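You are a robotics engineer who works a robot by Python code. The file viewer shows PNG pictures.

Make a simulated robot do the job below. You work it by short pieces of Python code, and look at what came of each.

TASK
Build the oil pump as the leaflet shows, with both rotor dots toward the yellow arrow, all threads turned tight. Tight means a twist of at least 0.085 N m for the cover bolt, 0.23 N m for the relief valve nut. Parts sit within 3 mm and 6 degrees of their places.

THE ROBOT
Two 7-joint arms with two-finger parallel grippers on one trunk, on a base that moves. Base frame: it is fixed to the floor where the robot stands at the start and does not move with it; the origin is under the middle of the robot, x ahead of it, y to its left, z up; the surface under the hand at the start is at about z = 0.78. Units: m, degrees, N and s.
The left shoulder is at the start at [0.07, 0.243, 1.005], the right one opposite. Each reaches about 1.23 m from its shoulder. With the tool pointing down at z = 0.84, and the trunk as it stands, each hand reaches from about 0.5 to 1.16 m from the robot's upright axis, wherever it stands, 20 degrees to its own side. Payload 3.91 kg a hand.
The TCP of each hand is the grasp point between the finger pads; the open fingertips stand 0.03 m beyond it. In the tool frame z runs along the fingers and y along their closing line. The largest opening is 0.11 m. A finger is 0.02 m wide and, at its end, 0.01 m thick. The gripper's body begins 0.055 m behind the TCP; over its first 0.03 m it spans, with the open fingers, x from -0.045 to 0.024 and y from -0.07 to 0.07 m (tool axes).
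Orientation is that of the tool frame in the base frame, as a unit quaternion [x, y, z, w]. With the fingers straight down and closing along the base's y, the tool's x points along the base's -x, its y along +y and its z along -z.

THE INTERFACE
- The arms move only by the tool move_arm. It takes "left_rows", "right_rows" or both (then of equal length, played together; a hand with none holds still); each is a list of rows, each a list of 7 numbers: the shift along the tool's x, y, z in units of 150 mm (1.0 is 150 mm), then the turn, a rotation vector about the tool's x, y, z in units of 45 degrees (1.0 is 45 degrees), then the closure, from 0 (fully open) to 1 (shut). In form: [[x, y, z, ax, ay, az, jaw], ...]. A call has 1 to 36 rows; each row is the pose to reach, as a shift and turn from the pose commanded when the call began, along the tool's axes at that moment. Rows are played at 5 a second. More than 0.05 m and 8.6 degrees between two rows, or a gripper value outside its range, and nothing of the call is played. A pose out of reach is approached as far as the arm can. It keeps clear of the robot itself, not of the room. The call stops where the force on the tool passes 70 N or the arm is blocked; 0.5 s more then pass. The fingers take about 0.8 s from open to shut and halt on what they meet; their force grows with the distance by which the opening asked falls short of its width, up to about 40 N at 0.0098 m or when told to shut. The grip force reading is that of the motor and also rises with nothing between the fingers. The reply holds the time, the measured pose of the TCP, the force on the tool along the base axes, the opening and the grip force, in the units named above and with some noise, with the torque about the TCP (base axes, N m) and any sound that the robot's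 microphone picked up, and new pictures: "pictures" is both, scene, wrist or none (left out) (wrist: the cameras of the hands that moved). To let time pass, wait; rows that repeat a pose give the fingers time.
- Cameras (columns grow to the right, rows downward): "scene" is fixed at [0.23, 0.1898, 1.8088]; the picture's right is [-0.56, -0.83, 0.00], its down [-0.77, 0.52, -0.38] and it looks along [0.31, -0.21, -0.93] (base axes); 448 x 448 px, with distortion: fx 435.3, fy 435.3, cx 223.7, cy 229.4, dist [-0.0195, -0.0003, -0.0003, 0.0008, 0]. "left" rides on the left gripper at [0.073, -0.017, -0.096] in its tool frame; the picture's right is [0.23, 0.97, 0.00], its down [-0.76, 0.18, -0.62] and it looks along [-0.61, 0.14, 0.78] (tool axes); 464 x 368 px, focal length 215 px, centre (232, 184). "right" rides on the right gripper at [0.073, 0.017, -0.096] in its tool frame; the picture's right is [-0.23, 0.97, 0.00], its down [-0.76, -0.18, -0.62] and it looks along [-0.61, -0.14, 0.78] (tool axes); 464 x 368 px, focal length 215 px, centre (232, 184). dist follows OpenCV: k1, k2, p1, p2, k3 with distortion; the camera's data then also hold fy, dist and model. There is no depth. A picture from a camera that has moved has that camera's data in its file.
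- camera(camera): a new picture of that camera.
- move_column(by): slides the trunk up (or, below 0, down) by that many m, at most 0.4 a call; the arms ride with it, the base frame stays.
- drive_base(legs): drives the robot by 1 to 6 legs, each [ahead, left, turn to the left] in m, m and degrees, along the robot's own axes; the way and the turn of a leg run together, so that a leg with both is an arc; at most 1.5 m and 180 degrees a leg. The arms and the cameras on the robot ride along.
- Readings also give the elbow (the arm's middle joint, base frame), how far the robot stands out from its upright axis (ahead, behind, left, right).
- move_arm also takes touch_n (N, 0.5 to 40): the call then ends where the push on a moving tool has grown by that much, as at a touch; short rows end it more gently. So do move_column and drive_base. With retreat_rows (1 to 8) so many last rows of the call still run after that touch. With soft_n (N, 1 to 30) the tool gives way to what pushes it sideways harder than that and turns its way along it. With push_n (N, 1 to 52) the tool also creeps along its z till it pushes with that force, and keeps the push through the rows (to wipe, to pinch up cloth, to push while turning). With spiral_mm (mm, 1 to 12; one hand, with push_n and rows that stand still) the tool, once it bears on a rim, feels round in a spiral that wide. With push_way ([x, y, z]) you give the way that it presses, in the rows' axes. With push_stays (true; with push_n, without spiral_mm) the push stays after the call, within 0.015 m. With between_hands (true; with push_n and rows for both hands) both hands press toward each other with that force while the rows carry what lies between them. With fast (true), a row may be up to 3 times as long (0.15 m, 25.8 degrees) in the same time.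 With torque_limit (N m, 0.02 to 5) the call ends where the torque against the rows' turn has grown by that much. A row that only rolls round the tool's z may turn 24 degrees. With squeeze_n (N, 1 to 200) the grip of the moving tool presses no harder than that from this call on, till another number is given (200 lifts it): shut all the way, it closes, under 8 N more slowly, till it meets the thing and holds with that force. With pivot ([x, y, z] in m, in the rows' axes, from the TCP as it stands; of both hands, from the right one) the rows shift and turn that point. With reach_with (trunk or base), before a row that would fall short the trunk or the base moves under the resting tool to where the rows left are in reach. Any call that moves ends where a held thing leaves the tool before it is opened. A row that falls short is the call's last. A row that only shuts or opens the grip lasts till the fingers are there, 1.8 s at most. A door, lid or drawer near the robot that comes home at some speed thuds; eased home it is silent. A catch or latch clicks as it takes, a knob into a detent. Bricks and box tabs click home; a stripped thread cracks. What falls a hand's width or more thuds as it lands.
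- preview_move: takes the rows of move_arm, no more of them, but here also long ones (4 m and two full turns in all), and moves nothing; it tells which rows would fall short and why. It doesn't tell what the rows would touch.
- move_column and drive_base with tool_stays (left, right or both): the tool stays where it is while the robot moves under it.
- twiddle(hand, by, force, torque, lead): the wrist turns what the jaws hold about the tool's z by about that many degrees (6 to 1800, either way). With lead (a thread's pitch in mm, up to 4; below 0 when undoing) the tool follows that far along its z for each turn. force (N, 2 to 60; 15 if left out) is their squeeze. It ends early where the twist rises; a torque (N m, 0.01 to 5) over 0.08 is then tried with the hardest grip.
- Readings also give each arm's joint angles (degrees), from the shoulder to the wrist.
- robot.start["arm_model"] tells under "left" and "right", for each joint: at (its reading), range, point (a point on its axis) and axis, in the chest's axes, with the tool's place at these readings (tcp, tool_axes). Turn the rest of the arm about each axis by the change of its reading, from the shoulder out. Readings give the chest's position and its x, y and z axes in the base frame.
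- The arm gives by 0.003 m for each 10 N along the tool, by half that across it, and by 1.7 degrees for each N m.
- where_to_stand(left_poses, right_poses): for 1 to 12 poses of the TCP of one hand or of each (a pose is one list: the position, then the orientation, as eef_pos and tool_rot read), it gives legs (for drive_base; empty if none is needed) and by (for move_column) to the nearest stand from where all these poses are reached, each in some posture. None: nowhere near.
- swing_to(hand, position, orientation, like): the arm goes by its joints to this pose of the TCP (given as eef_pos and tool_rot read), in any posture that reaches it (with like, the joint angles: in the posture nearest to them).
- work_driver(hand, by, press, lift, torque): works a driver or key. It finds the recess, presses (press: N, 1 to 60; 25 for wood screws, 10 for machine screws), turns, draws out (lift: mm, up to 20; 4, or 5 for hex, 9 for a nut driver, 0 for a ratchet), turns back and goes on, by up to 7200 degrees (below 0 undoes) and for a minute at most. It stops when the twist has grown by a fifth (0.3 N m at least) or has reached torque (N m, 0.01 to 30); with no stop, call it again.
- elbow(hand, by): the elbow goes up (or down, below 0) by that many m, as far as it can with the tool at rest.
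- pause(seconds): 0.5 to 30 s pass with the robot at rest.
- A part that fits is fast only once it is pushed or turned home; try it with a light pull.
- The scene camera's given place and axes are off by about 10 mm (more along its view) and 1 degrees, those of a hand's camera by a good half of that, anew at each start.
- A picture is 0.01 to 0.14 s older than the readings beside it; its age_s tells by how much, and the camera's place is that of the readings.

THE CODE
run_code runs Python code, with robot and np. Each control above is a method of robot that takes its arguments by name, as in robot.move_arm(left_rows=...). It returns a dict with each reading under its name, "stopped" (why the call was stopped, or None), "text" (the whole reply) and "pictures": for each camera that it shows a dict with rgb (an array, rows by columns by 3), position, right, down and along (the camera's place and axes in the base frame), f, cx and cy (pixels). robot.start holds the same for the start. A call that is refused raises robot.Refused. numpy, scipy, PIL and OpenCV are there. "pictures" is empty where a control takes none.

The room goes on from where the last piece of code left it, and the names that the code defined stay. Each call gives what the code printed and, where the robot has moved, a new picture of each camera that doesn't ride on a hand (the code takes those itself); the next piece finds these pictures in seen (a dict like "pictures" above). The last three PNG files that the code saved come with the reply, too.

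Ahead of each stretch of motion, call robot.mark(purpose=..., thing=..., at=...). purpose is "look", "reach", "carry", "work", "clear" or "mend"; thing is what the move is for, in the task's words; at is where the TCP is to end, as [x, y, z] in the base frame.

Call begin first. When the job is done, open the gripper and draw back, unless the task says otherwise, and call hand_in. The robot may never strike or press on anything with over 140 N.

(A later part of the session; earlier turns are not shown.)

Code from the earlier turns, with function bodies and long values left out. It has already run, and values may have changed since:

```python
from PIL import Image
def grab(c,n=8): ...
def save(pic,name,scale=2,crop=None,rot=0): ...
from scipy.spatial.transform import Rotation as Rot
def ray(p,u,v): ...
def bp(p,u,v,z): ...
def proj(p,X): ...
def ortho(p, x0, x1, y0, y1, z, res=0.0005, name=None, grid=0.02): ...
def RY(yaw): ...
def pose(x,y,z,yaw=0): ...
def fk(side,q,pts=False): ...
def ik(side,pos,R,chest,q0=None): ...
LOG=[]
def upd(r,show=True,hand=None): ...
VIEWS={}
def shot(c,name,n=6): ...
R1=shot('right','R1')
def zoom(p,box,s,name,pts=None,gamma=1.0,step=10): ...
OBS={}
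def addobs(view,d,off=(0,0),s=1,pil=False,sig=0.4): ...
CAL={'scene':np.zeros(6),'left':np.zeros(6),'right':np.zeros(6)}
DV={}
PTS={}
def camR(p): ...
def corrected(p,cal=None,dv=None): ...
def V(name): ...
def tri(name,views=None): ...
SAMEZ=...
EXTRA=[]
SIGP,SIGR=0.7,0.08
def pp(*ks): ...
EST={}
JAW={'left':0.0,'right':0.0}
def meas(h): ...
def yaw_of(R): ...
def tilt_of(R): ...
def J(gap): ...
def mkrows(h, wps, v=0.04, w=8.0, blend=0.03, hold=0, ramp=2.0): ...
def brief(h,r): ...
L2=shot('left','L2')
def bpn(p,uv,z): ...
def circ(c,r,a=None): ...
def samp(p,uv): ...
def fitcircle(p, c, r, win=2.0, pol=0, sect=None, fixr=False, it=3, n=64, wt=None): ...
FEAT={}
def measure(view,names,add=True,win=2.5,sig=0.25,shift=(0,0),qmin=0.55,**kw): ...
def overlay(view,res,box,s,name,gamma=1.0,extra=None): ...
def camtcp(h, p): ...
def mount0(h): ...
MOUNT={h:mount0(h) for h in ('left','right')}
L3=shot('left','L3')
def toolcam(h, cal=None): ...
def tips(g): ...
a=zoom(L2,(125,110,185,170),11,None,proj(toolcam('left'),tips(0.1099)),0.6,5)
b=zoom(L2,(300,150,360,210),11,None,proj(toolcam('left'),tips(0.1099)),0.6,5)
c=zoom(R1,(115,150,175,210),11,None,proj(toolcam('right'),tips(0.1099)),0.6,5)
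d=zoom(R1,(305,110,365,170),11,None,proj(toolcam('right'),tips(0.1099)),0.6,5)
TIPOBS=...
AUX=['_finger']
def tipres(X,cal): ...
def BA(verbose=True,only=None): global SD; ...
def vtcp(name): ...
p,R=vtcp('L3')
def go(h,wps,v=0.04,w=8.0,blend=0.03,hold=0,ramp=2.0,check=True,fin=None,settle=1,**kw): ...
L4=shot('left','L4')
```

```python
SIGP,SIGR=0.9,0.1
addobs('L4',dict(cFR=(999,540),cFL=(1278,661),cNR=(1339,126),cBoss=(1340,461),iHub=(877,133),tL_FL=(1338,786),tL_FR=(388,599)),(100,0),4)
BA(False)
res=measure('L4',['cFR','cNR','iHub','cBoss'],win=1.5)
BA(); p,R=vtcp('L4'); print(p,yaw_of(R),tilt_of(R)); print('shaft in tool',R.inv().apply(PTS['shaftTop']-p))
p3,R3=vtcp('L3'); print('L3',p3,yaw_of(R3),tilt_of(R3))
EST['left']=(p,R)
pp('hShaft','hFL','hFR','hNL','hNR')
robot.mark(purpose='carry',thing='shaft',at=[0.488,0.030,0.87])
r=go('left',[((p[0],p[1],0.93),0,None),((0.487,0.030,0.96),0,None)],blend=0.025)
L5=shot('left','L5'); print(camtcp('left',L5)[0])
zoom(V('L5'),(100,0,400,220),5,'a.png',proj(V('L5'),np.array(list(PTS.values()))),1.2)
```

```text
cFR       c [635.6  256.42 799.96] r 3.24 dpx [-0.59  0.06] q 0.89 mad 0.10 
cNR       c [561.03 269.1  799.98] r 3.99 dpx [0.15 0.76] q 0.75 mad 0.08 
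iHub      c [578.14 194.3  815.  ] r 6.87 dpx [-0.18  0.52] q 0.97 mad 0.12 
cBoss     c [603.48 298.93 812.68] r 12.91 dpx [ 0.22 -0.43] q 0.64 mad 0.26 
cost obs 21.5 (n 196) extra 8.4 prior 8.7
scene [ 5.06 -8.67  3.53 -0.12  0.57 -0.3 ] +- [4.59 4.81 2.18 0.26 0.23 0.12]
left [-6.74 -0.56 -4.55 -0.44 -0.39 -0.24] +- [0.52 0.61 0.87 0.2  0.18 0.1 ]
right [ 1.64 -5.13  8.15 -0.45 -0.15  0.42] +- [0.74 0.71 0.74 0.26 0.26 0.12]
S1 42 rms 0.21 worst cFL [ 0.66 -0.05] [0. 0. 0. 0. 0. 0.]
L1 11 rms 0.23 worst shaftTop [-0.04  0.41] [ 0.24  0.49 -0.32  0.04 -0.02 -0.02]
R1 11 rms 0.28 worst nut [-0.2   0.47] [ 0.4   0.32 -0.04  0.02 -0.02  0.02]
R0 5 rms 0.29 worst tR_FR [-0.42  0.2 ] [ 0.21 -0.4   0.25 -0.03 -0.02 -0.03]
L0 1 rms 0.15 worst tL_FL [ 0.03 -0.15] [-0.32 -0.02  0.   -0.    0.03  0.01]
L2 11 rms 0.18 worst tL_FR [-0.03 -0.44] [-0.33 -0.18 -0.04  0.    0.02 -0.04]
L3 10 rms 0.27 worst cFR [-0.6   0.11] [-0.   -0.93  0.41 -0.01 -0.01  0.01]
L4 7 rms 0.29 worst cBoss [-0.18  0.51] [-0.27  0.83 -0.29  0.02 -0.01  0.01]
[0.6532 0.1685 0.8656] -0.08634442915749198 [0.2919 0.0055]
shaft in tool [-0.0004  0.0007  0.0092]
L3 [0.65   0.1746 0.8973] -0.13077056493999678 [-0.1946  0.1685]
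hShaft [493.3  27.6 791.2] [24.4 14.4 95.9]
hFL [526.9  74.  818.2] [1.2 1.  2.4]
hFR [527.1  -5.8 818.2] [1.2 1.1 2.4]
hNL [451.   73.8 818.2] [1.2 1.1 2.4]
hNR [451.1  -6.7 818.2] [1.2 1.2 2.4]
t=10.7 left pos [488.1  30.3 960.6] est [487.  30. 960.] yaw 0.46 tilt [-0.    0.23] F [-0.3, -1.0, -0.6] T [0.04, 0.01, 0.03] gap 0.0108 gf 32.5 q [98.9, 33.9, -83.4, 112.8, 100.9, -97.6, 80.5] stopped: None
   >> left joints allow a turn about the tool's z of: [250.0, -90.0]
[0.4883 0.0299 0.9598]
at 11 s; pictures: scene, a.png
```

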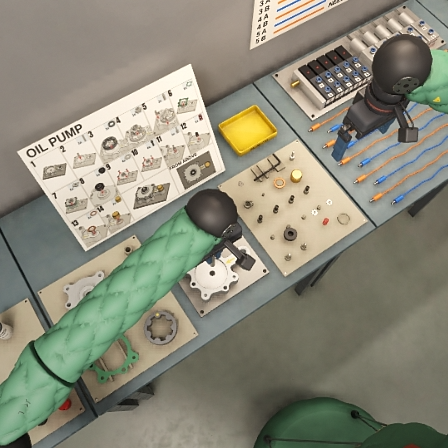

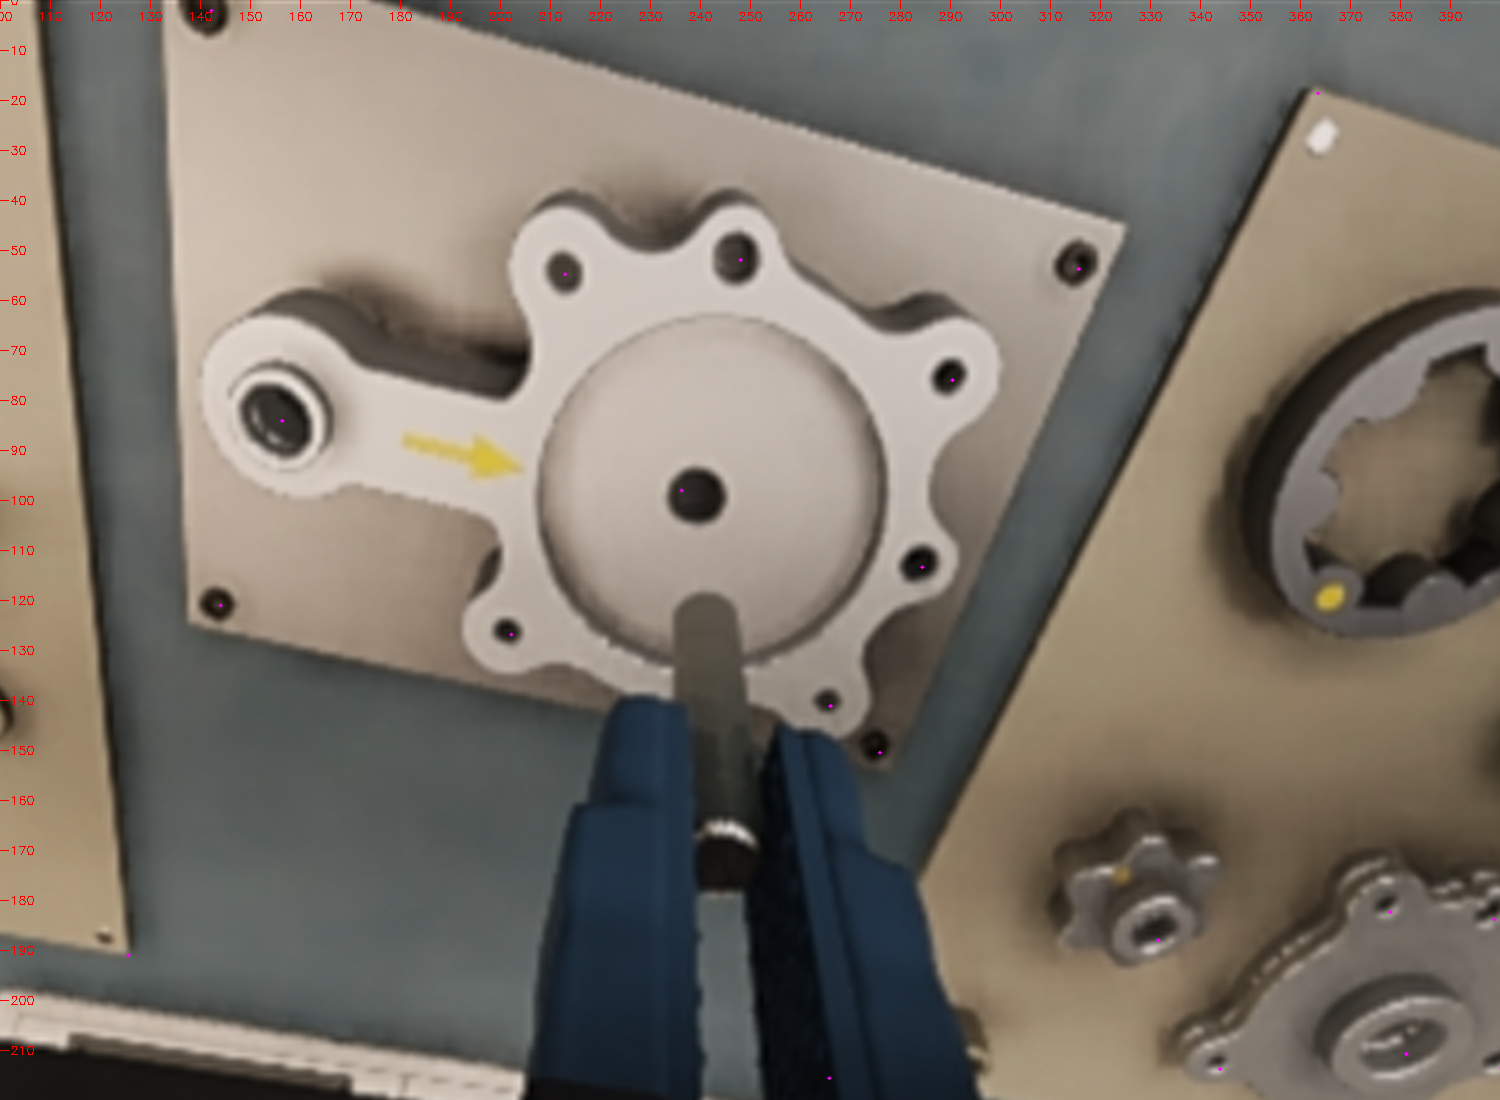

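```python
addobs('L5',dict(hNR=(564,272),hDN=(736,257),hNL=(949,377),hDL=(919,563),hFL=(827,701),hFR=(507,631),hShaft=(696,495),hValve=(277,418),fsNL=(1076,263),fsFR=(217,604),fsFL=(874,746),tR_FL=(128,955),tL_NR=(1313,88),cNR=(1385,904),cFR=(1216,1063)),(100,0),5)
BA(False)
for k in ['hFR','hFL','hNL','hNR']: FEAT[k]=dict(r=0.0035,pol=1)
for k in ['hDL','hDN']: FEAT[k]=dict(r=0.0046,pol=1)
FEAT['hShaft']=dict(r=0.0066,pol=1); FEAT['hValve']=dict(r=0.0066,pol=1)
HK=['hFR','hFL','hNL','hNR','hDL','hDN','hShaft','hValve']
for k in ['fsFL','fsFR','fsNL','fsNR']: FEAT[k]=dict(r=0.0045,pol=1)
res=measure('L5',HK+['fsFR','fsNL'],win=1.5)
PTS['hPocket']=(PTS['hFR']+PTS['hFL']+PTS['hNL']+PTS['hNR'])/4; FEAT['hPocket']=dict(r=0.0385,pol=1)
res.update(measure('L5',['hPocket'],win=3)); PTS['hPocket']=res['hPocket']['c']; SAMEZ[3].append('hPocket')
res2=measure('S1',HK,win=1.0,sig=0.2)
BA(only=['L5','S1']); pp(*HK,'hPocket','fsFL','tL_FR')
overlay('L5',res,(130,20,330,180),7,'a.png')
p,R=vtcp('L5'); print(p,yaw_of(R),tilt_of(R))
tc=toolcam('left')
ex=np.vstack([circ([-0.0004,0,z],0.006,np.linspace(0,2*np.pi,24)) for z in (0.0102,0.078)])
zoom(L5,(215,90,275,190),11,'b.png',proj(tc,ex),0.7,5)
```

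```text
hFR       c [527.23  -6.09 818.2 ] r 2.97 dpx [-0.07 -0.06] q 1.00 mad 0.09 
hFL       c [526.69  73.84 818.2 ] r 2.97 dpx [-0.01 -0.15] q 1.00 mad 0.09 
hNL       c [451.16  73.88 818.2 ] r 3.16 dpx [-0.06 -0.06] q 1.00 mad 0.09 
hNR       c [451.44  -6.07 818.2 ] r 3.39 dpx [0.16 0.12] q 1.00 mad 0.10 
hDL       c [489.05  82.82 818.2 ] r 4.02 dpx [-0.    0.13] q 1.00 mad 0.10 
hDN       c [441.36  25.63 818.2 ] r 4.32 dpx [-0.15  0.27] q 1.00 mad 0.09 
hShaft    c [488.97  30.51 810.01] r 6.29 dpx [0.02 0.29] q 0.94 mad 0.14 
hValve    c [490.24 -58.53 824.28] r 7.05 dpx [-0.22  0.51] q 0.91 mad 0.14 
fsFR      c [550.4  -82.11 790.82] r 4.30 dpx [-0.19  0.01] q 0.88 mad 0.18 
fsNL      c [428.1   99.51 790.82] r 4.25 dpx [ 0.18 -0.07] q 0.88 mad 0.11 
hPocket   c [488.82  33.61 818.2 ] r 38.65 dpx [-0.18 -0.39] q 0.91 mad 0.10 
hFR       c [526.98  -6.03 818.2 ] r 3.33 dpx [0.08 0.09] q 1.00 mad 0.09 
hFL       c [526.95  73.77 818.2 ] r 2.85 dpx [ 0.04 -0.06] q 1.00 mad 0.10 
hNL       c [451.2   74.05 818.2 ] r 3.52 dpx [-0.04  0.02] q 1.00 mad 0.08 
hNR       c [451.93  -6.63 818.2 ] r 2.64 dpx [ 0.   -0.28] q 0.94 mad 0.09 
hDL       c [488.84  82.93 818.2 ] r 4.02 dpx [-0.04  0.06] q 1.00 mad 0.09 
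hDN       c [440.83  25.67 818.2 ] r 4.19 dpx [0.08 0.09] q 1.00 mad 0.00 
hShaft    c [488.93  30.56 810.01] r 6.32 dpx [-0.11 -0.05] q 1.00 mad 0.09 
hValve    c [489.71 -58.4  824.28] r 6.62 dpx [ 0.02 -0.02] q 1.00 mad 0.09 
cost obs 24.3 (n 228) extra 9.0 prior 10.0
scene [ 5.71 -7.87  3.1  -0.07  0.53 -0.34] +- [3.86 4.22 1.89 0.23 0.2  0.1 ]
left [-6.96 -0.87 -4.56 -0.55 -0.32 -0.19] +- [0.41 0.53 0.86 0.16 0.14 0.09]
right [ 1.65 -5.36  8.13 -0.55 -0.15  0.42] +- [0.58 0.65 0.74 0.23 0.2  0.1 ]
S1 42 rms 0.22 worst cFL [ 0.61 -0.06] [0. 0. 0. 0. 0. 0.]
L5 16 rms 0.14 worst cNR [0.09 0.31] [ 0.09  0.28  0.59  0.08 -0.03 -0.04]
hFR [527.3  -6.1 818. ] [0.8 0.6 1.4]
hFL [526.8  73.8 818. ] [0.8 0.6 1.4]
hNL [451.2  73.9 818. ] [0.7 0.6 1.4]
hNR [451.5  -6.2 818. ] [0.7 0.7 1.4]
hDL [489.   82.9 818. ] [0.7 0.6 1.4]
hDN [441.3  25.6 818. ] [0.7 0.6 1.4]
hShaft [489.   30.5 809.7] [1.  0.6 2.6]
hValve [490.  -58.4 824.6] [0.8 0.7 1.5]
hPocket [488.8  33.6 818. ] [0.8 0.6 1.4]
fsFL [550.1  99.6 790.9] [0.9 0.7 1.5]
tL_FR [689.1 134.3 783.5] [0.9 0.6 1.3]
[0.4885 0.0302 0.9605] 0.4044320556550879 [-0.1606  0.0228]
at 11 s; pictures: a.png, b.png
```

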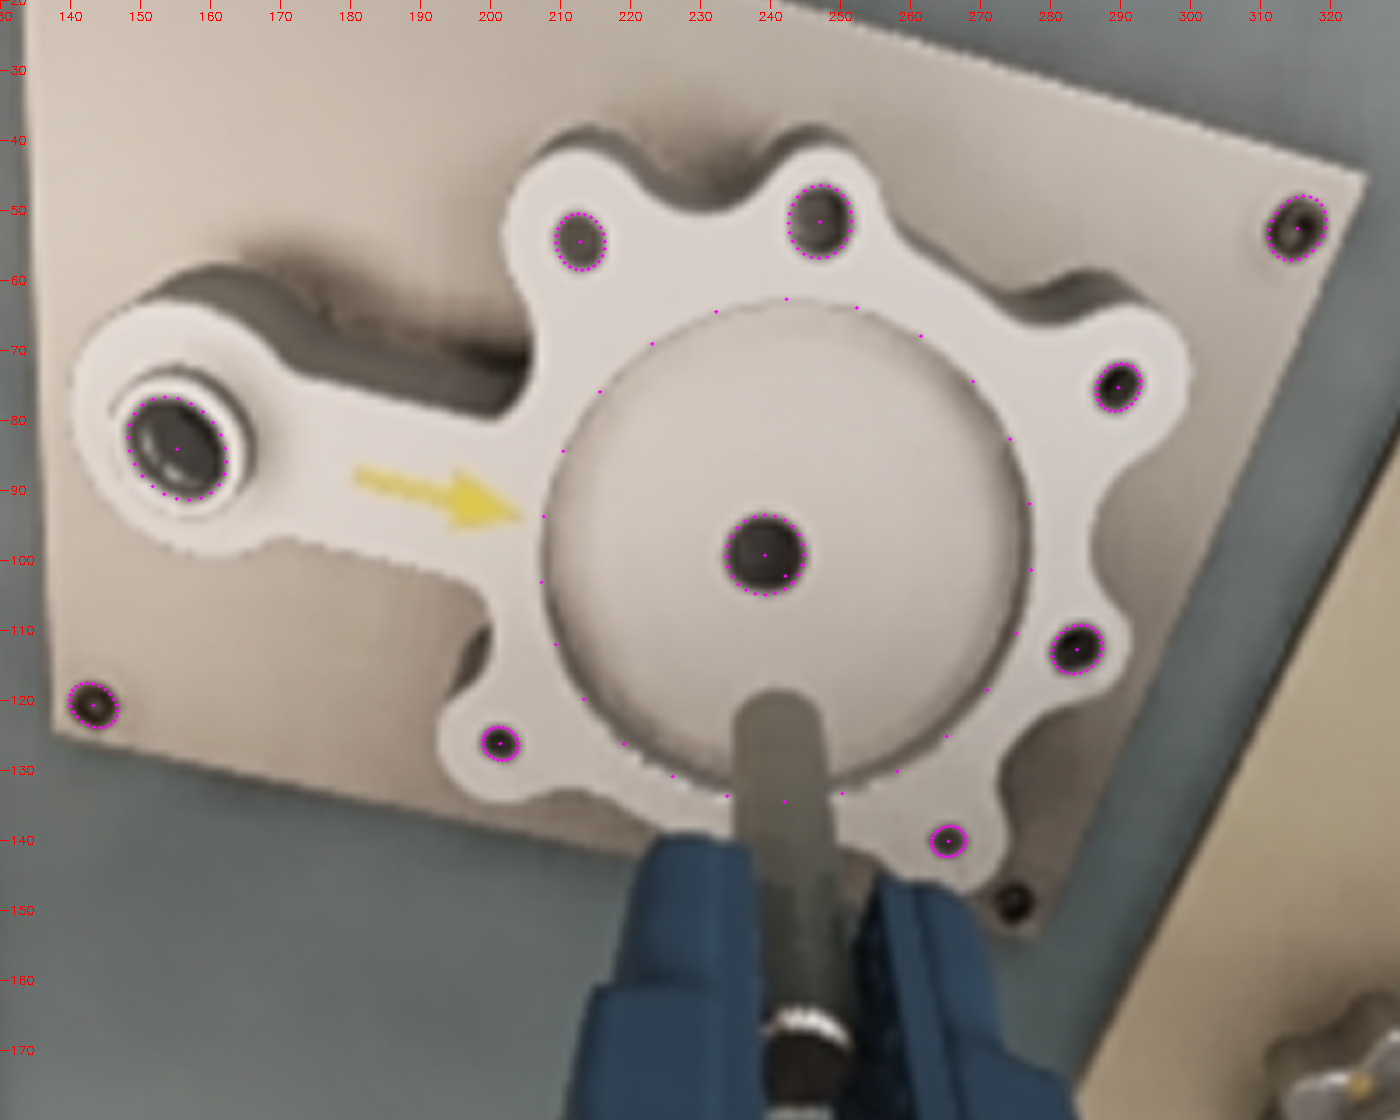

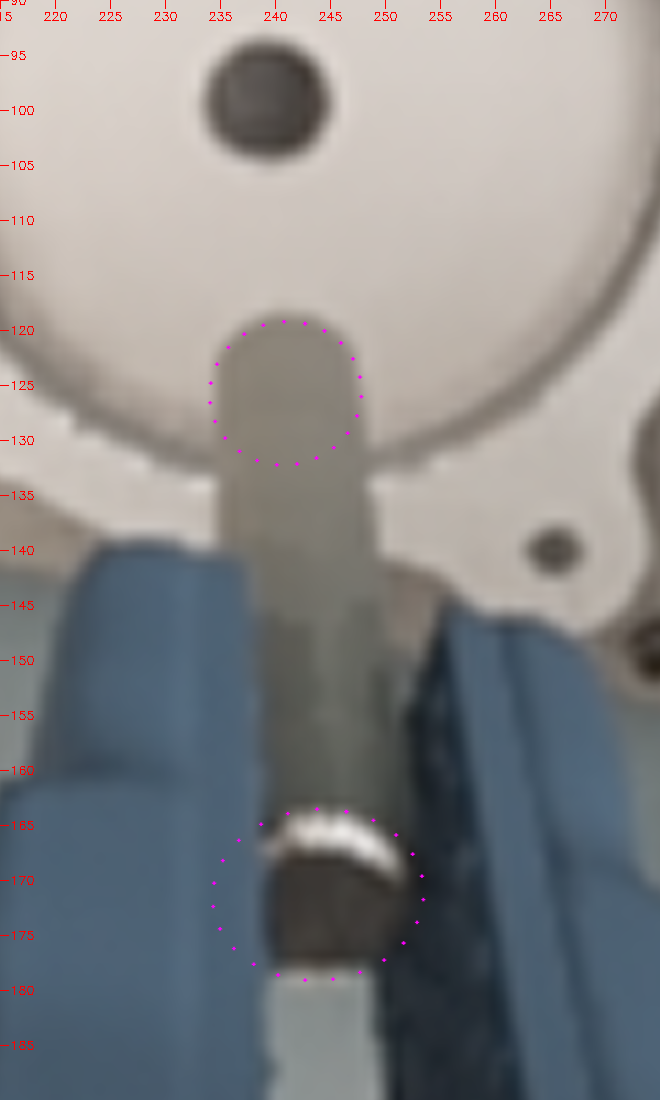

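```python
EST['left']=vtcp('L5')
r=go('left',[((0.4886,0.0305,0.897),0,None)],v=0.025)
L6=shot('left','L6')
def locate(view,names,win=3.0,only=True,**kw):
    # first pass wide, adjust, second pass narrow
    import io,contextlib
    with contextlib.redirect_stdout(io.StringIO()):
        measure(view,names,win=win,**kw); BA(False)
    for k in names: OBS.pop((view,k),None)
    res=measure(view,names,win=1.5,**kw); BA(only=[view])
    p,R=vtcp(view); h=VIEWS[view]['cam']
    print('vision tcp',np.round(p*1e3,2),'yaw %.2f'%yaw_of(R),'tilt',np.round(tilt_of(R),2),' minus est',np.round((p-EST[h][0])*1e3,2))
    return res
res=locate('L6',['hNR','hNL','hDL','hDN','hValve','hPocket','fsFR','fsNL'])
pp('hShaft')
overlay('L6',res,(100,0,370,200),5.5,'a.png',extra=circ(PTS['hShaft'],0.0063))
```

```text
t=12.2 left pos [486.7  30.8 896.5] est [488.6  30.5 897. ] yaw -0.11 tilt [ 0.23 -0.11] F [0.0, 0.2, -0.7] T [0.0, 0.04, 0.03] gap 0.0108 gf 32.5 q [95.6, 34.6, -86.4, 114.5, 96.3, -93.9, 80.3] stopped: None
   >> left joints allow a turn about the tool's z of: [250.0, -90.0]
hNR       c [451.31  -5.98 817.71] r 3.48 dpx [ 0.   -0.03] q 0.84 mad 0.10 
hNL       c [450.86  74.09 817.71] r 3.18 dpx [-0.03 -0.13] q 0.91 mad 0.11 
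hDL       c [488.83  83.08 817.71] r 4.11 dpx [ 0.   -0.06] q 0.86 mad 0.14 
hDN       c [441.12  26.17 817.71] r 4.37 dpx [0.15 0.04] q 0.80 mad 0.19 
hValve    c [489.93 -58.23 824.89] r 7.25 dpx [-0.06  0.13] q 0.73 mad 0.10 
hPocket   c [488.79  33.82 817.71] r 38.57 dpx [-0.02  0.03] q 0.75 mad 0.09 
fsFR      c [549.97 -81.7  790.45] r 4.58 dpx [ 0.1  -0.07] q 0.72 mad 0.23 
fsNL      c [428.12  99.75 790.45] r 4.41 dpx [-0.05  0.08] q 0.78 mad 0.18 
cost obs 26.1 (n 244) extra 9.2 prior 10.5
scene [ 5.28 -7.49  3.05 -0.07  0.55 -0.32] +- [3.77 4.16 1.81 0.23 0.2  0.1 ]
left [-6.94 -0.88 -4.57 -0.56 -0.33 -0.17] +- [0.39 0.52 0.86 0.15 0.13 0.09]
right [ 1.68 -5.22  8.14 -0.49 -0.16  0.42] +- [0.56 0.63 0.74 0.22 0.19 0.1 ]
L6 8 rms 0.10 worst hDN [-0.15 -0.03] [ 0.36 -0.73  0.45 -0.01 -0.03 -0.03]
vision tcp [487.9   30.93 896.43] yaw -0.09 tilt [ 0.18 -0.19]  minus est [-0.7   0.43 -0.57]
hShaft [488.9  30.8 809.4] [1.  0.6 2.6]
at 12 s; pictures: scene, a.png
```

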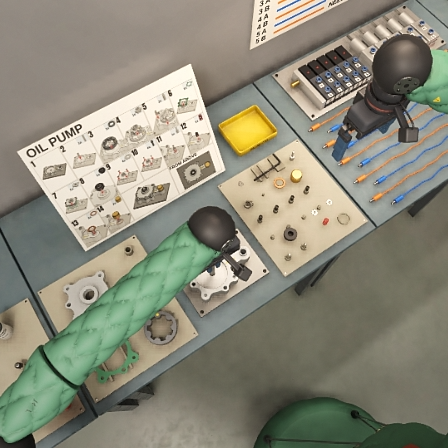

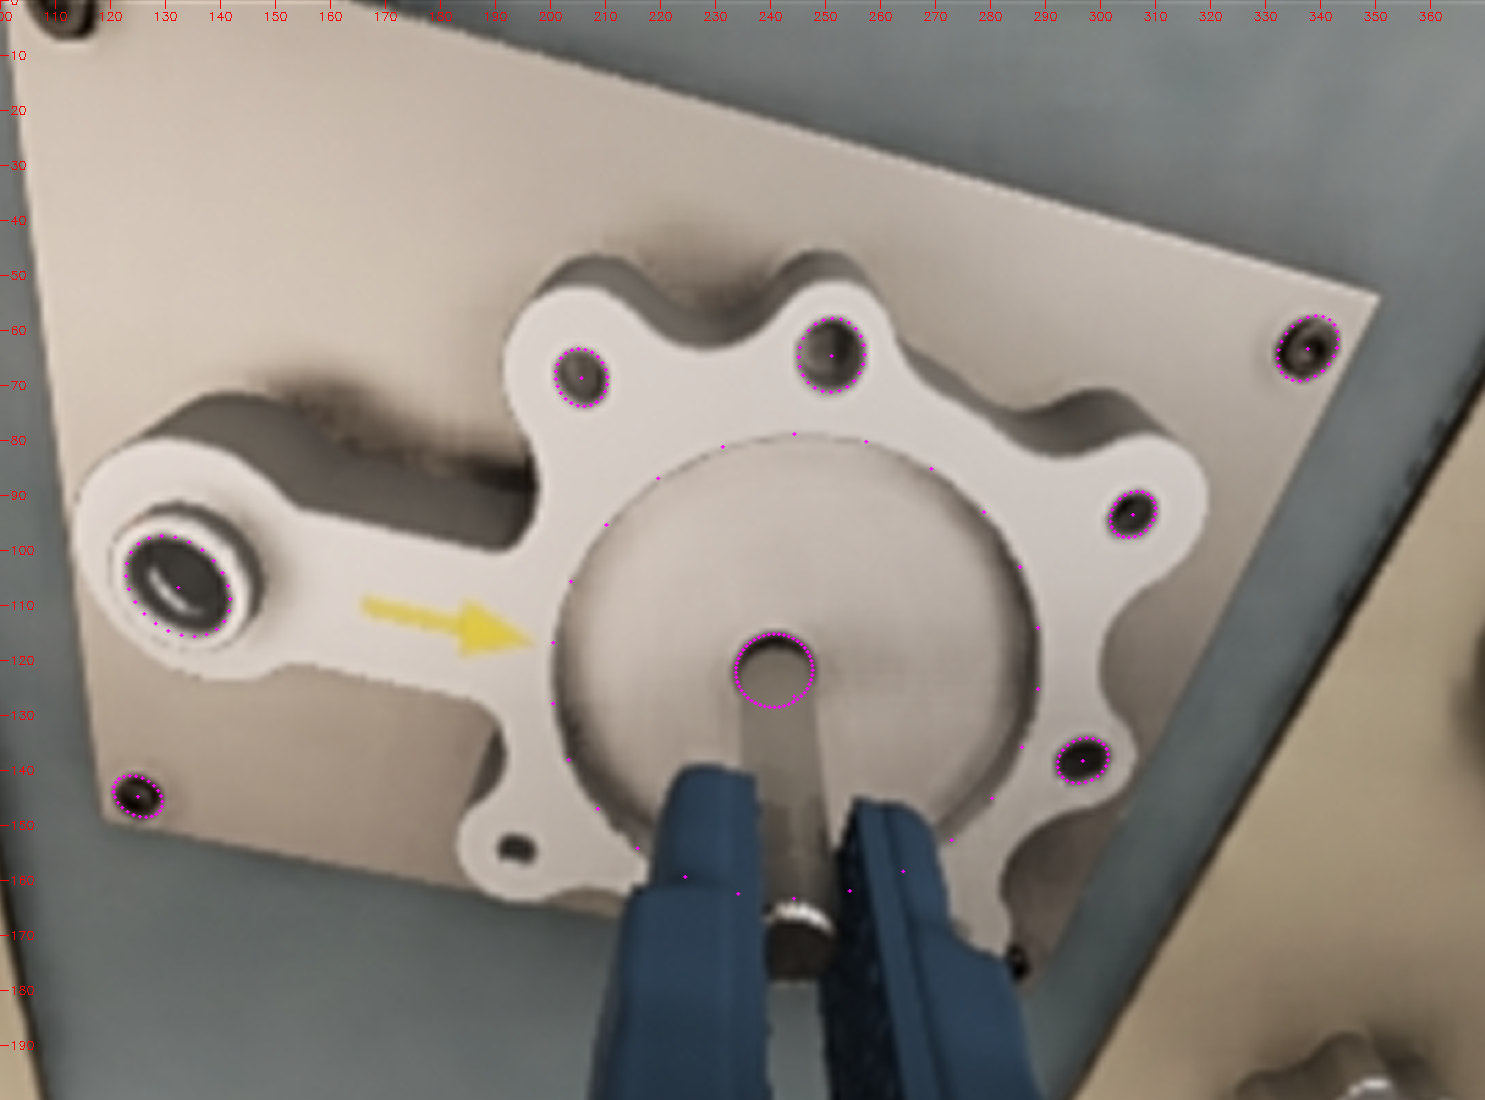

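```python
EST['left']=vtcp('L6')
r=go('left',[((0.4885,0.0308,0.891),0,None),((0.4885,0.0308,0.864),0,None)],v=0.005,ramp=1,touch_n=8)
L7=shot('left','L7')
res=locate('L7',['hNR','hNL','hDL','hDN','hValve','hPocket','fsFR','fsNL'])
overlay('L7',res,(70,0,400,220),4.5,'a.png',extra=circ(PTS['hShaft'],0.0063))
```

```text
t=14.2 left pos [487.5  30.5 876.3] est [487.5  30.5 876.3] yaw -0.11 tilt [-0.23  0.23] F [0.2, 0.7, 2.2] T [0.05, -0.02, 0.01] gap 0.0108 gf 33.2 q [94.2, 34.4, -87.2, 114.4, 94.9, -93.4, 80.3] stopped: stopped in row 8 (left hand): the force on the tool changed by as much as was asked; the commanded pose now lies on the row's line, as far along as the tool got
   >> left joints allow a turn about the tool's z of: [250.0, -90.0]
   >> stopped in row 8 (left hand): the force on the tool changed by as much as was asked; the commanded pose now lies on the row's line, as far along as the tool got
hNR       c [451.08  -5.89 817.45] r 3.45 dpx [ 0.12 -0.01] q 0.84 mad 0.11 
hNL       c [450.88  74.24 817.44] r 3.37 dpx [-0.01  0.14] q 0.78 mad 0.16 
hDL       c [488.5   82.94 817.44] r 3.91 dpx [-0.07 -0.18] q 0.84 mad 0.10 
hDN       c [440.85  26.09 817.45] r 4.37 dpx [ 0.05 -0.05] q 0.84 mad 0.18 
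hValve    c [489.32 -58.46 824.73] r 6.86 dpx [-0.22 -0.26] q 0.66 mad 0.17 
hPocket   c [488.71  33.88 817.45] r 38.65 dpx [0.02 0.08] q 0.77 mad 0.10 
fsFR      c [550.43 -81.56 790.3 ] r 4.78 dpx [0.22 0.38] q 0.61 mad 0.22 
fsNL      c [427.84  99.74 790.3 ] r 4.49 dpx [-0.03  0.01] q 0.67 mad 0.21 
cost obs 30.2 (n 260) extra 9.4 prior 10.8
scene [ 5.71 -7.4   2.7  -0.07  0.53 -0.31] +- [3.73 4.13 1.76 0.23 0.2  0.1 ]
left [-7.   -0.8  -4.54 -0.53 -0.31 -0.16] +- [0.39 0.52 0.85 0.15 0.13 0.09]
right [ 1.74 -5.15  8.15 -0.46 -0.18  0.41] +- [0.54 0.62 0.74 0.21 0.19 0.1 ]
L7 8 rms 0.22 worst fsFR [-0.2  -0.37] [ 0.76  0.03  0.23  0.01  0.01 -0.01]
vision tcp [488.6   30.19 874.89] yaw -0.06 tilt [-0.22  0.14]  minus est [ 1.1  -0.31 -1.41]
at 14 s; pictures: scene, a.png
```

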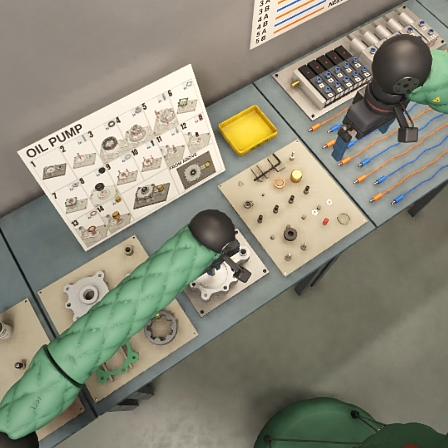

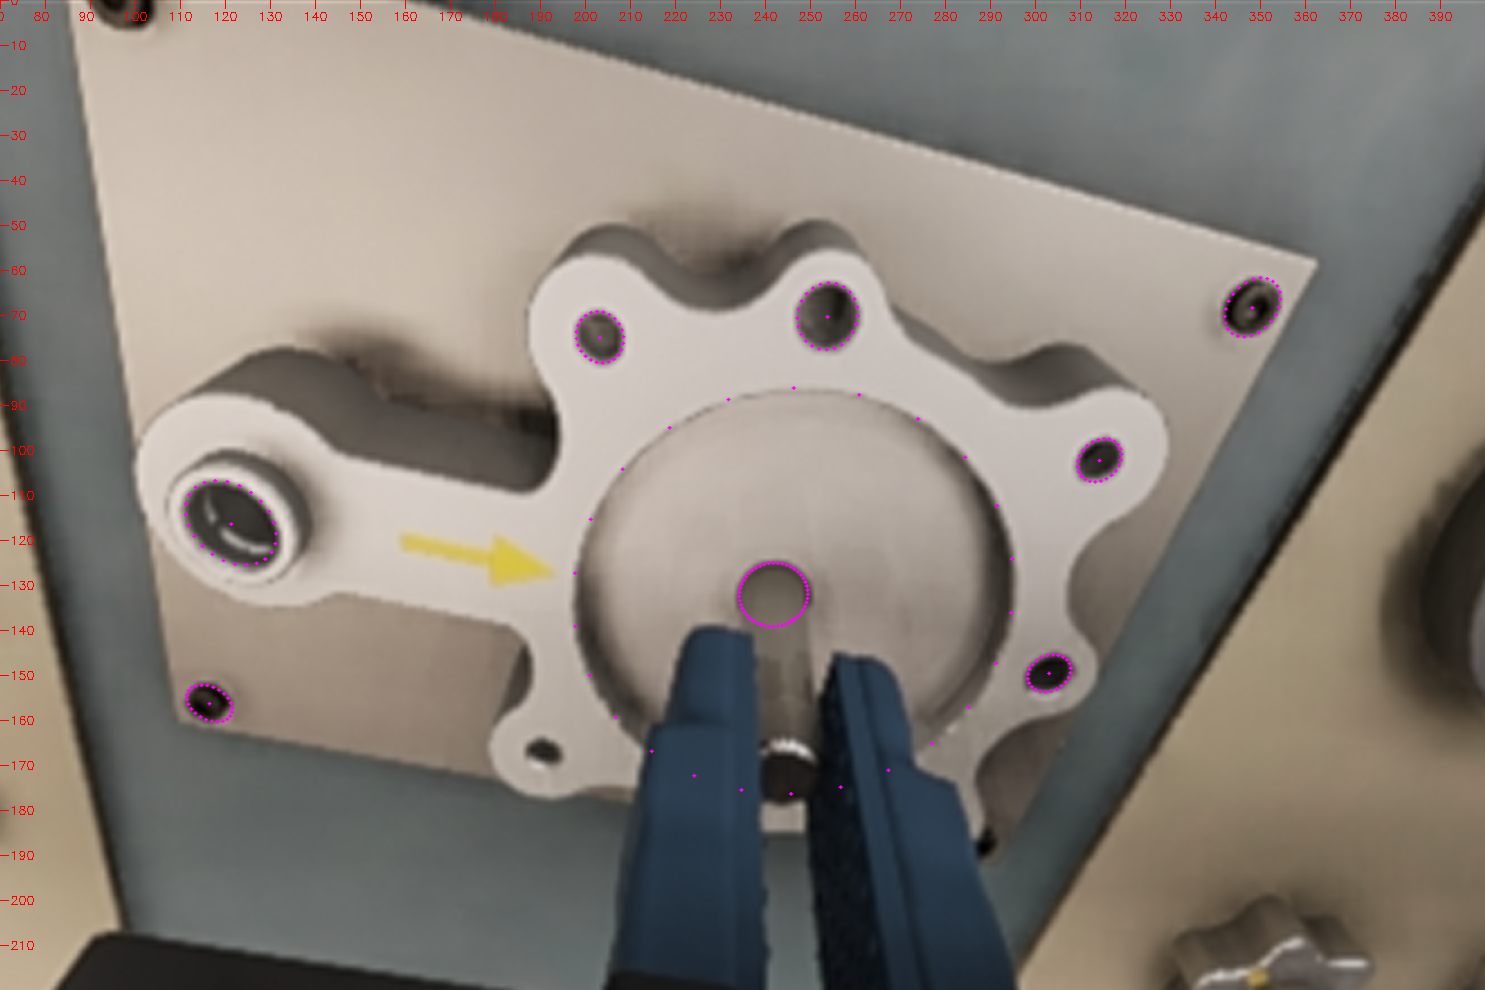

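```python
def press(h,n,rows=5,**kw):
    r=upd(robot.move_arm(**{h+'_rows':[[0,0,0,0,0,0,JAW[h]]]*rows},push_n=n,**kw),False); EST[h]=meas(h); brief(h,r); return r
robot.mark(purpose='work',thing='shaft',at=[0.4886,0.0305,0.875])
r=press('left',20,5)
L8=shot('left','L8')
res=locate('L8',['hNR','hNL','hDL','hDN','hValve','hPocket','fsFR','fsNL'])
zoom(L8,(215,110,275,190),11,'b.png',None,0.7,5)
```

```text
t=15.6 left pos [487.2  30.6 876.1] est [487.2  30.6 876.1] yaw -0.11 tilt [0.   0.23] F [-1.1, 1.0, 19.4] T [0.09, -0.03, -0.03] gap 0.0108 gf 32.7 q [94.0, 34.4, -87.1, 114.4, 94.7, -93.3, 80.2] stopped: None
   >> left joints allow a turn about the tool's z of: [250.0, -90.0]
hNR       c [451.12  -5.79 817.44] r 3.43 dpx [ 0.14 -0.09] q 0.78 mad 0.15 
hNL       c [450.82  74.24 817.43] r 3.16 dpx [ 0.01 -0.11] q 0.89 mad 0.10 
hDL       c [488.75  82.95 817.43] r 3.93 dpx [-0.16 -0.05] q 0.75 mad 0.19 
hDN       c [440.99  26.2  817.44] r 4.38 dpx [0.08 0.  ] q 0.86 mad 0.19 
hValve    c [489.25 -58.04 825.05] r 6.87 dpx [ 0.16 -0.43] q 0.69 mad 0.19 
hPocket   c [488.81  33.96 817.44] r 38.65 dpx [0.04 0.05] q 0.73 mad 0.10 
fsFR      c [549.93 -81.84 790.42] r 4.75 dpx [-0.18 -0.14] q 0.62 mad 0.29 
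fsNL      c [427.99  99.76 790.41] r 4.45 dpx [-0.04  0.06] q 0.66 mad 0.20 
cost obs 31.1 (n 276) extra 9.3 prior 11.4
scene [ 5.4  -7.18  2.88 -0.06  0.54 -0.31] +- [3.71 4.11 1.73 0.23 0.19 0.1 ]
left [-7.03 -0.81 -4.55 -0.53 -0.3  -0.16] +- [0.38 0.51 0.85 0.15 0.13 0.09]
right [ 1.7  -5.18  8.14 -0.47 -0.17  0.42] +- [0.54 0.61 0.74 0.21 0.19 0.1 ]
L8 8 rms 0.10 worst fsFR [0.17 0.01] [-0.43 -0.36  0.03  0.03  0.03  0.06]
vision tcp [488.57  30.23 874.73] yaw -0.06 tilt [-0.12  0.16]  minus est [ 1.37 -0.37 -1.37]
at 16 s; pictures: scene, b.png
```

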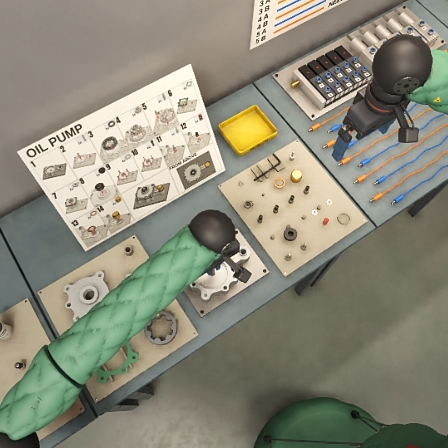

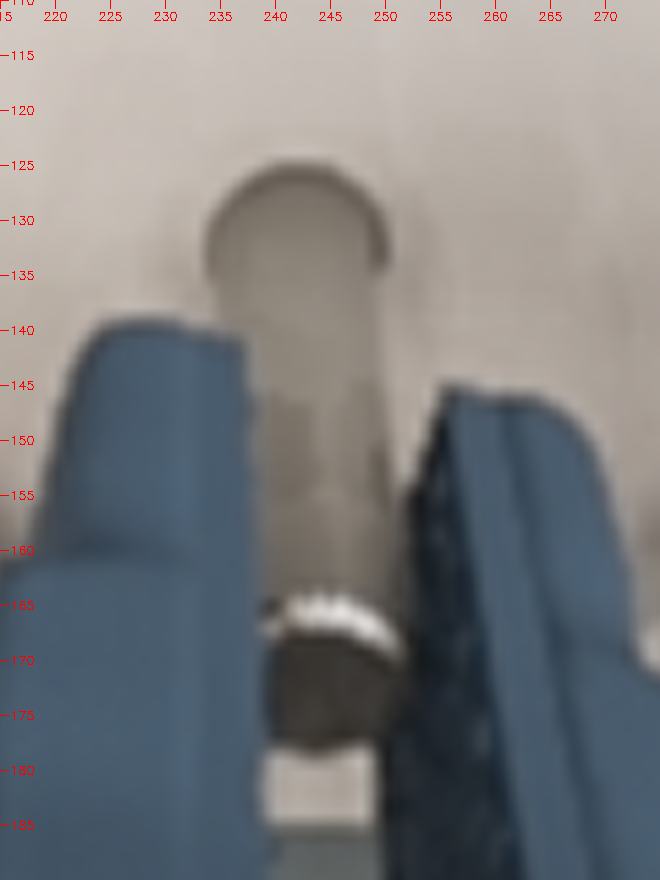

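```python
addobs('S1',dict(oDot=(762,565),iDot=(663,366)),(30,220),6,sig=0.3)
addobs('L5',dict(oDot=(1330,597)),(100,0),5)
addobs('L3',dict(iDot=(718,44)),(100,0),4); addobs('L2',dict(iDot=(465,70)),(190,0),6.5); addobs('L1',dict(iDot=(468,162)),(40,0),6); addobs('L4',dict(iDot=(806,22)),(100,0),4)
BA(False); pp('oDot','iDot','iHub','tL_NR')
z=PTS['oDot'][2]
c=bp(V('S1'),30+780/6,220+643/6,z); r1=fitcircle(V('S1'),c,0.038,win=2); print(r1['c'],r1['r'])
d=PTS['oDot']-r1['c']; print(np.degrees(np.arctan2(d[1],d[0])),np.linalg.norm(d))
ortho(V('S1'),0.385,0.495,0.145,0.255,z,0.00015,'a.png',0.01)
zoom(V('L5'),(330,40,464,140),9,'b.png',proj(V('L5'),np.vstack([circ(r1['c'],0.038),circ([r1['c'][0],r1['c'][1],PTS['tL_NR'][2]],0.038)])),0.7)
```

```text
oDot [477.7 190.  802.3] [0.8 0.8 1.7]
iDot [568.3 182.4 801.7] [0.6 0.5 1.4]
iHub [578.2 194.6 813.6] [0.6 0.5 1.3]
tL_NR [389.  134.7 783.2] [0.7 0.7 1.2]
[0.4491 0.2003 0.8023] 0.03751567120387438
-19.749428370098528 0.03034969183720956
at 16 s; pictures: a.png, b.png
```

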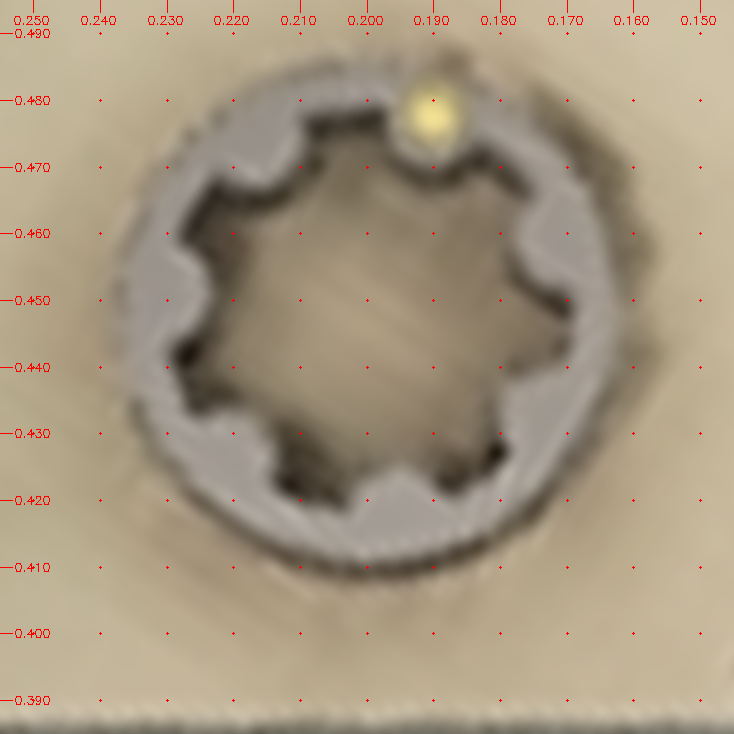

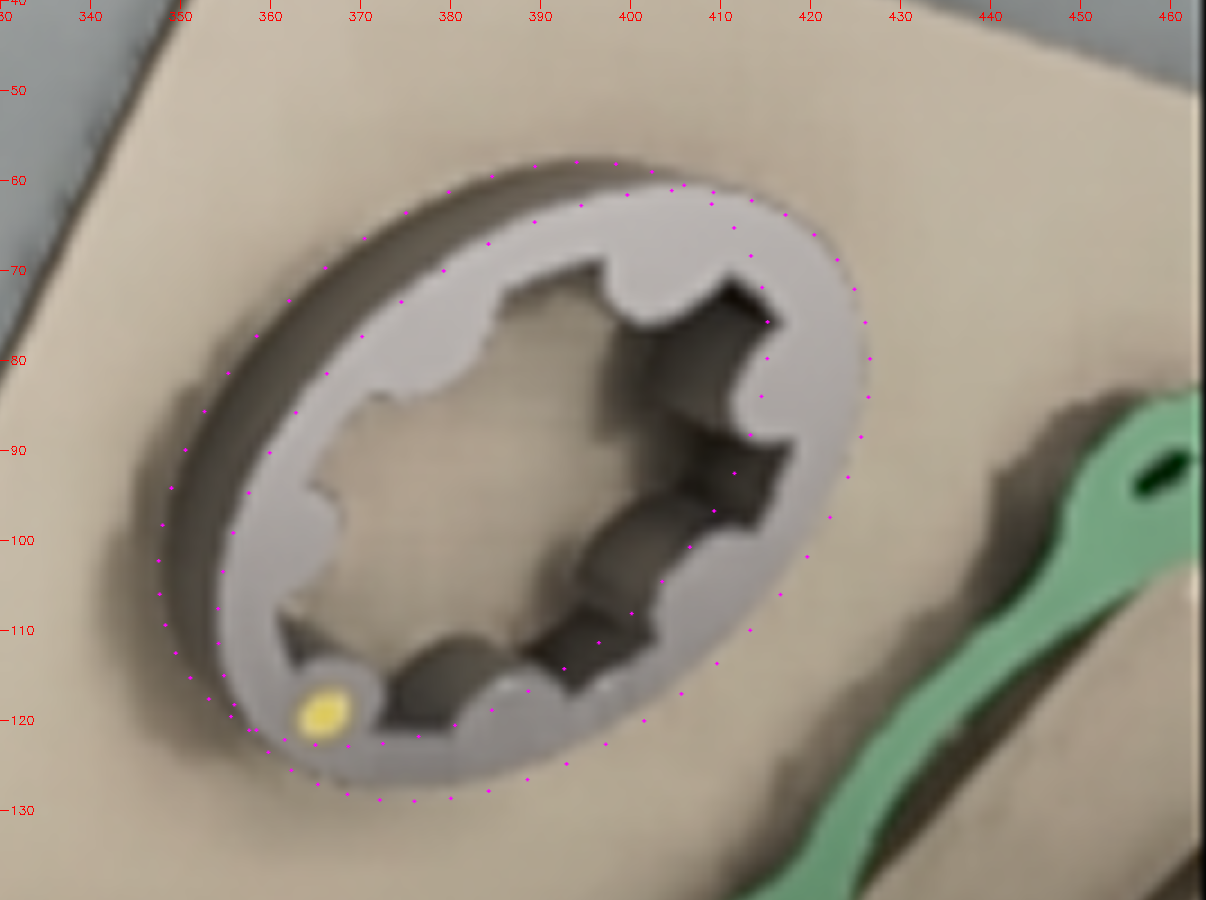

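```python
EST['left']=vtcp('L8'); p=EST['left'][0]
robot.mark(purpose='clear',thing='shaft',at=[p[0],p[1],0.92])
def jaw(h,gap,**kw):
    j=J(gap); r=upd(robot.move_arm(**{h+'_rows':[[0,0,0,0,0,0,j]]},**kw),False); JAW[h]=j; brief(h,r); return r
r=jaw('left',0.03)
robot.mark(purpose='reach',thing='outer rotor',at=[0.448,0.200,0.8245])
r=go('left',[((p[0],p[1],0.925),0,0.04),((0.448,0.200,0.91),35,0.1),((0.448,0.200,0.865),35,0.1)],blend=0.025)
L9=shot('left','L9')
zoom(V('L9'),(0,0,464,260),3.2,'a.png',proj(V('L9'),np.array(list(PTS.values()))),1.0)
```

```text
t=17.1 left pos [487.9  30.3 876.4] est [488.6  30.2 874.7] yaw -0.11 tilt [-0.23  0.23] F [-0.6, 0.5, 0.6] T [-0.01, 0.02, -0.03] gap 0.0298 gf 0.1 q [94.0, 34.3, -87.0, 114.3, 95.0, -93.6, 80.2] stopped: None
   >> left joints allow a turn about the tool's z of: [250.0, -90.0]
t=19.9 left pos [446.7 201.1 857.4] est [448. 200. 865.] yaw 34.91 tilt [ 0.14 -0.07] F [-0.4, 0.7, 0.4] T [0.01, 0.02, -0.01] gap 0.0996 gf 0.1 q [93.3, 54.3, -87.7, 124.8, 93.9, -92.7, 105.6] stopped: None
   >> left joints allow a turn about the tool's z of: [270.0, -60.0]
at 20 s; pictures: scene, a.png
```

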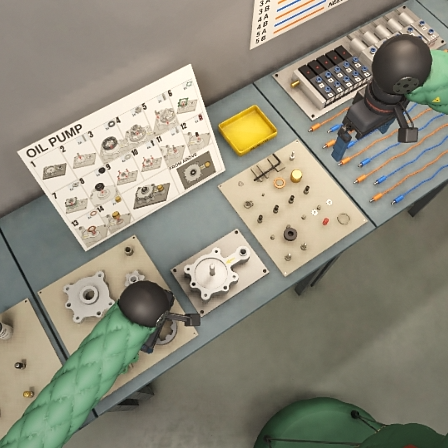

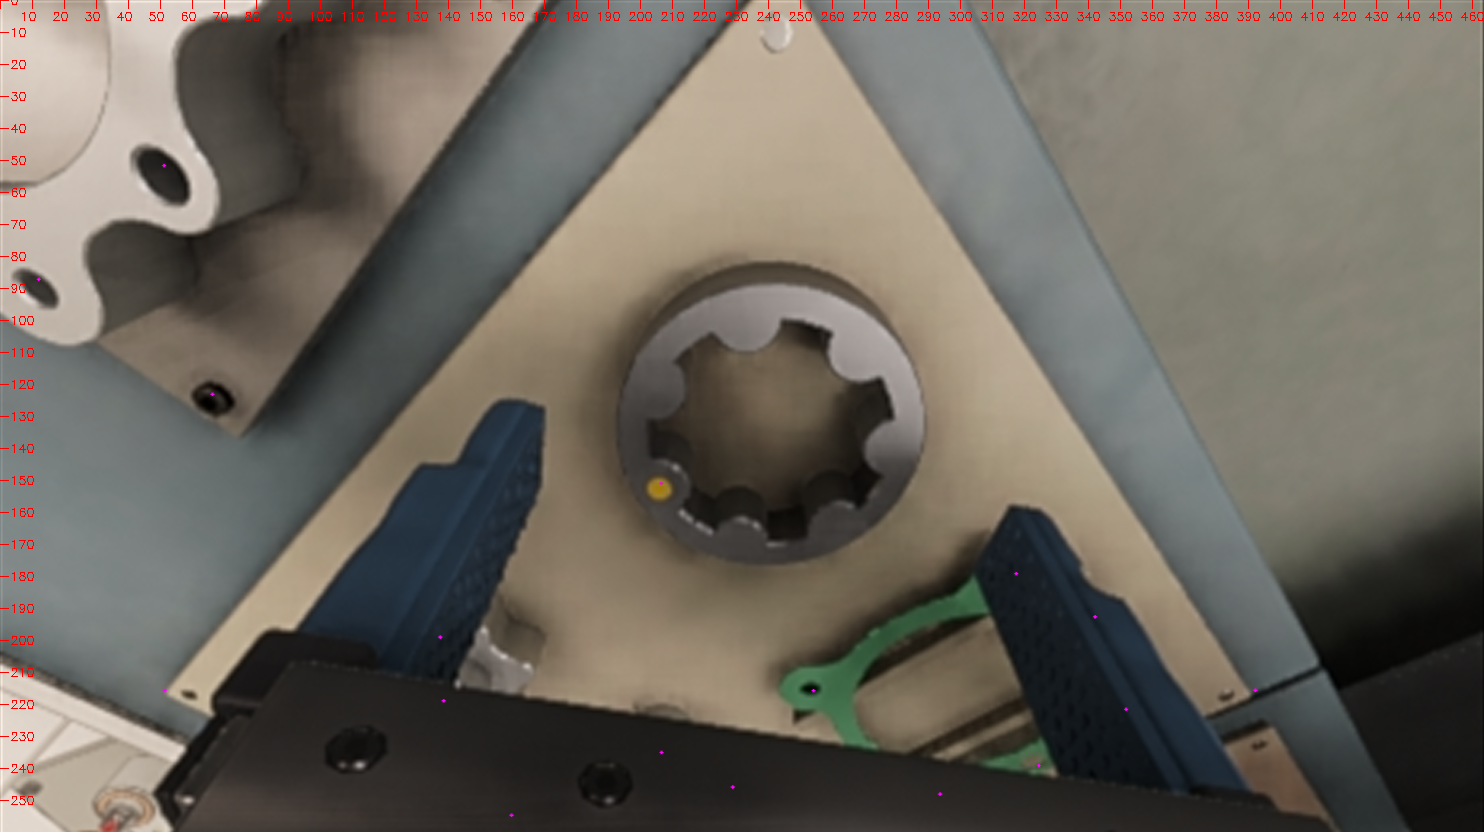

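```python
for l in LOG[-5:]: print(l['clock'],l['left_eef_pos'],l['chest position'],l['trunk travel left (down, up)'],l['left_joint angles'], np.round(fk('left',l['left_joint angles'])[0],4))
addobs('L9',dict(hDL=(162,175),hFL=(36,289),fsFL=(212,399),oDot=(659,488),gFR=(811,689),tL_FR=(165,692),tL_NL=(1252,692)),(0,0),3.2,sig=0.5)
BA(only=['L9']); p,R=vtcp('L9'); print(p,yaw_of(R),tilt_of(R)); pp('oDot','hFL','tL_NR')
z=PTS['oDot'][2]
r1=fitcircle(V('L9'),[0.448,0.2,z],0.038,win=3); r1=fitcircle(V('L9'),r1['c'],r1['r'],win=1.5); print(r1['c'],r1['r'],r1['q'])
d=PTS['oDot']-r1['c']; print(np.degrees(np.arctan2(d[1],d[0])),np.linalg.norm(d))
overlay('L9',{'o':r1},(180,70,300,190),9,'a.png',0.7)
ortho(V('L9'),0.40,0.495,0.15,0.25,z,0.0001,'b.png',0.01)
```

```text
12.2 [0.4867, 0.0308, 0.8965] [-0.168, -0.001, 1.0045] [-0.45, 0.49] [95.6, 34.6, -86.4, 114.5, 96.3, -93.9, 80.3] [ 0.6481  0.0342 -0.0941]
14.2 [0.4875, 0.0305, 0.8763] [-0.1681, -0.001, 1.0044] [-0.45, 0.49] [94.2, 34.4, -87.2, 114.4, 94.9, -93.4, 80.3] [ 0.6498  0.0334 -0.1154]
15.6 [0.4872, 0.0306, 0.8761] [-0.172, -0.0011, 1.0037] [-0.45, 0.49] [94.0, 34.4, -87.1, 114.4, 94.7, -93.3, 80.2] [ 0.6502  0.0329 -0.1166]
17.1 [0.4879, 0.0303, 0.8764] [-0.1686, -0.0019, 1.0045] [-0.449, 0.491] [94.0, 34.3, -87.0, 114.3, 95.0, -93.6, 80.2] [ 0.6496  0.0327 -0.1156]
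19.9 [0.4467, 0.2011, 0.8574] [-0.1688, -0.0004, 1.002] [-0.449, 0.491] [93.3, 54.3, -87.7, 124.8, 93.9, -92.7, 105.6] [ 0.6091  0.2017 -0.1334]
cost obs 32.3 (n 304) extra 9.9 prior 12.9
scene [ 5.19 -6.68  3.05 -0.02  0.54 -0.3 ] +- [3.54 3.95 1.67 0.22 0.19 0.09]
left [-6.88 -1.04 -4.56 -0.62 -0.35 -0.13] +- [0.33 0.49 0.84 0.14 0.11 0.08]
right [ 1.65 -5.29  8.14 -0.52 -0.15  0.43] +- [0.53 0.6  0.73 0.21 0.18 0.1 ]
L9 7 rms 0.22 worst hFL [ 0.29 -0.36] [-0.97 -0.52 -0.3   0.01  0.01 -0.02]
[0.4473 0.2    0.8569] 34.853894824383325 [ 0.0648 -0.1411]
oDot [478.  190.1 802.3] [0.7 0.7 1.5]
hFL [527.   74.2 817.8] [0.6 0.4 1.1]
tL_NR [389.4 134.8 783.2] [0.6 0.6 1.1]
[0.4488 0.1997 0.8023] 0.037376824304363614 0.84375
-18.0915157028391 0.03074061416750417
at 20 s; pictures: a.png, b.png
```

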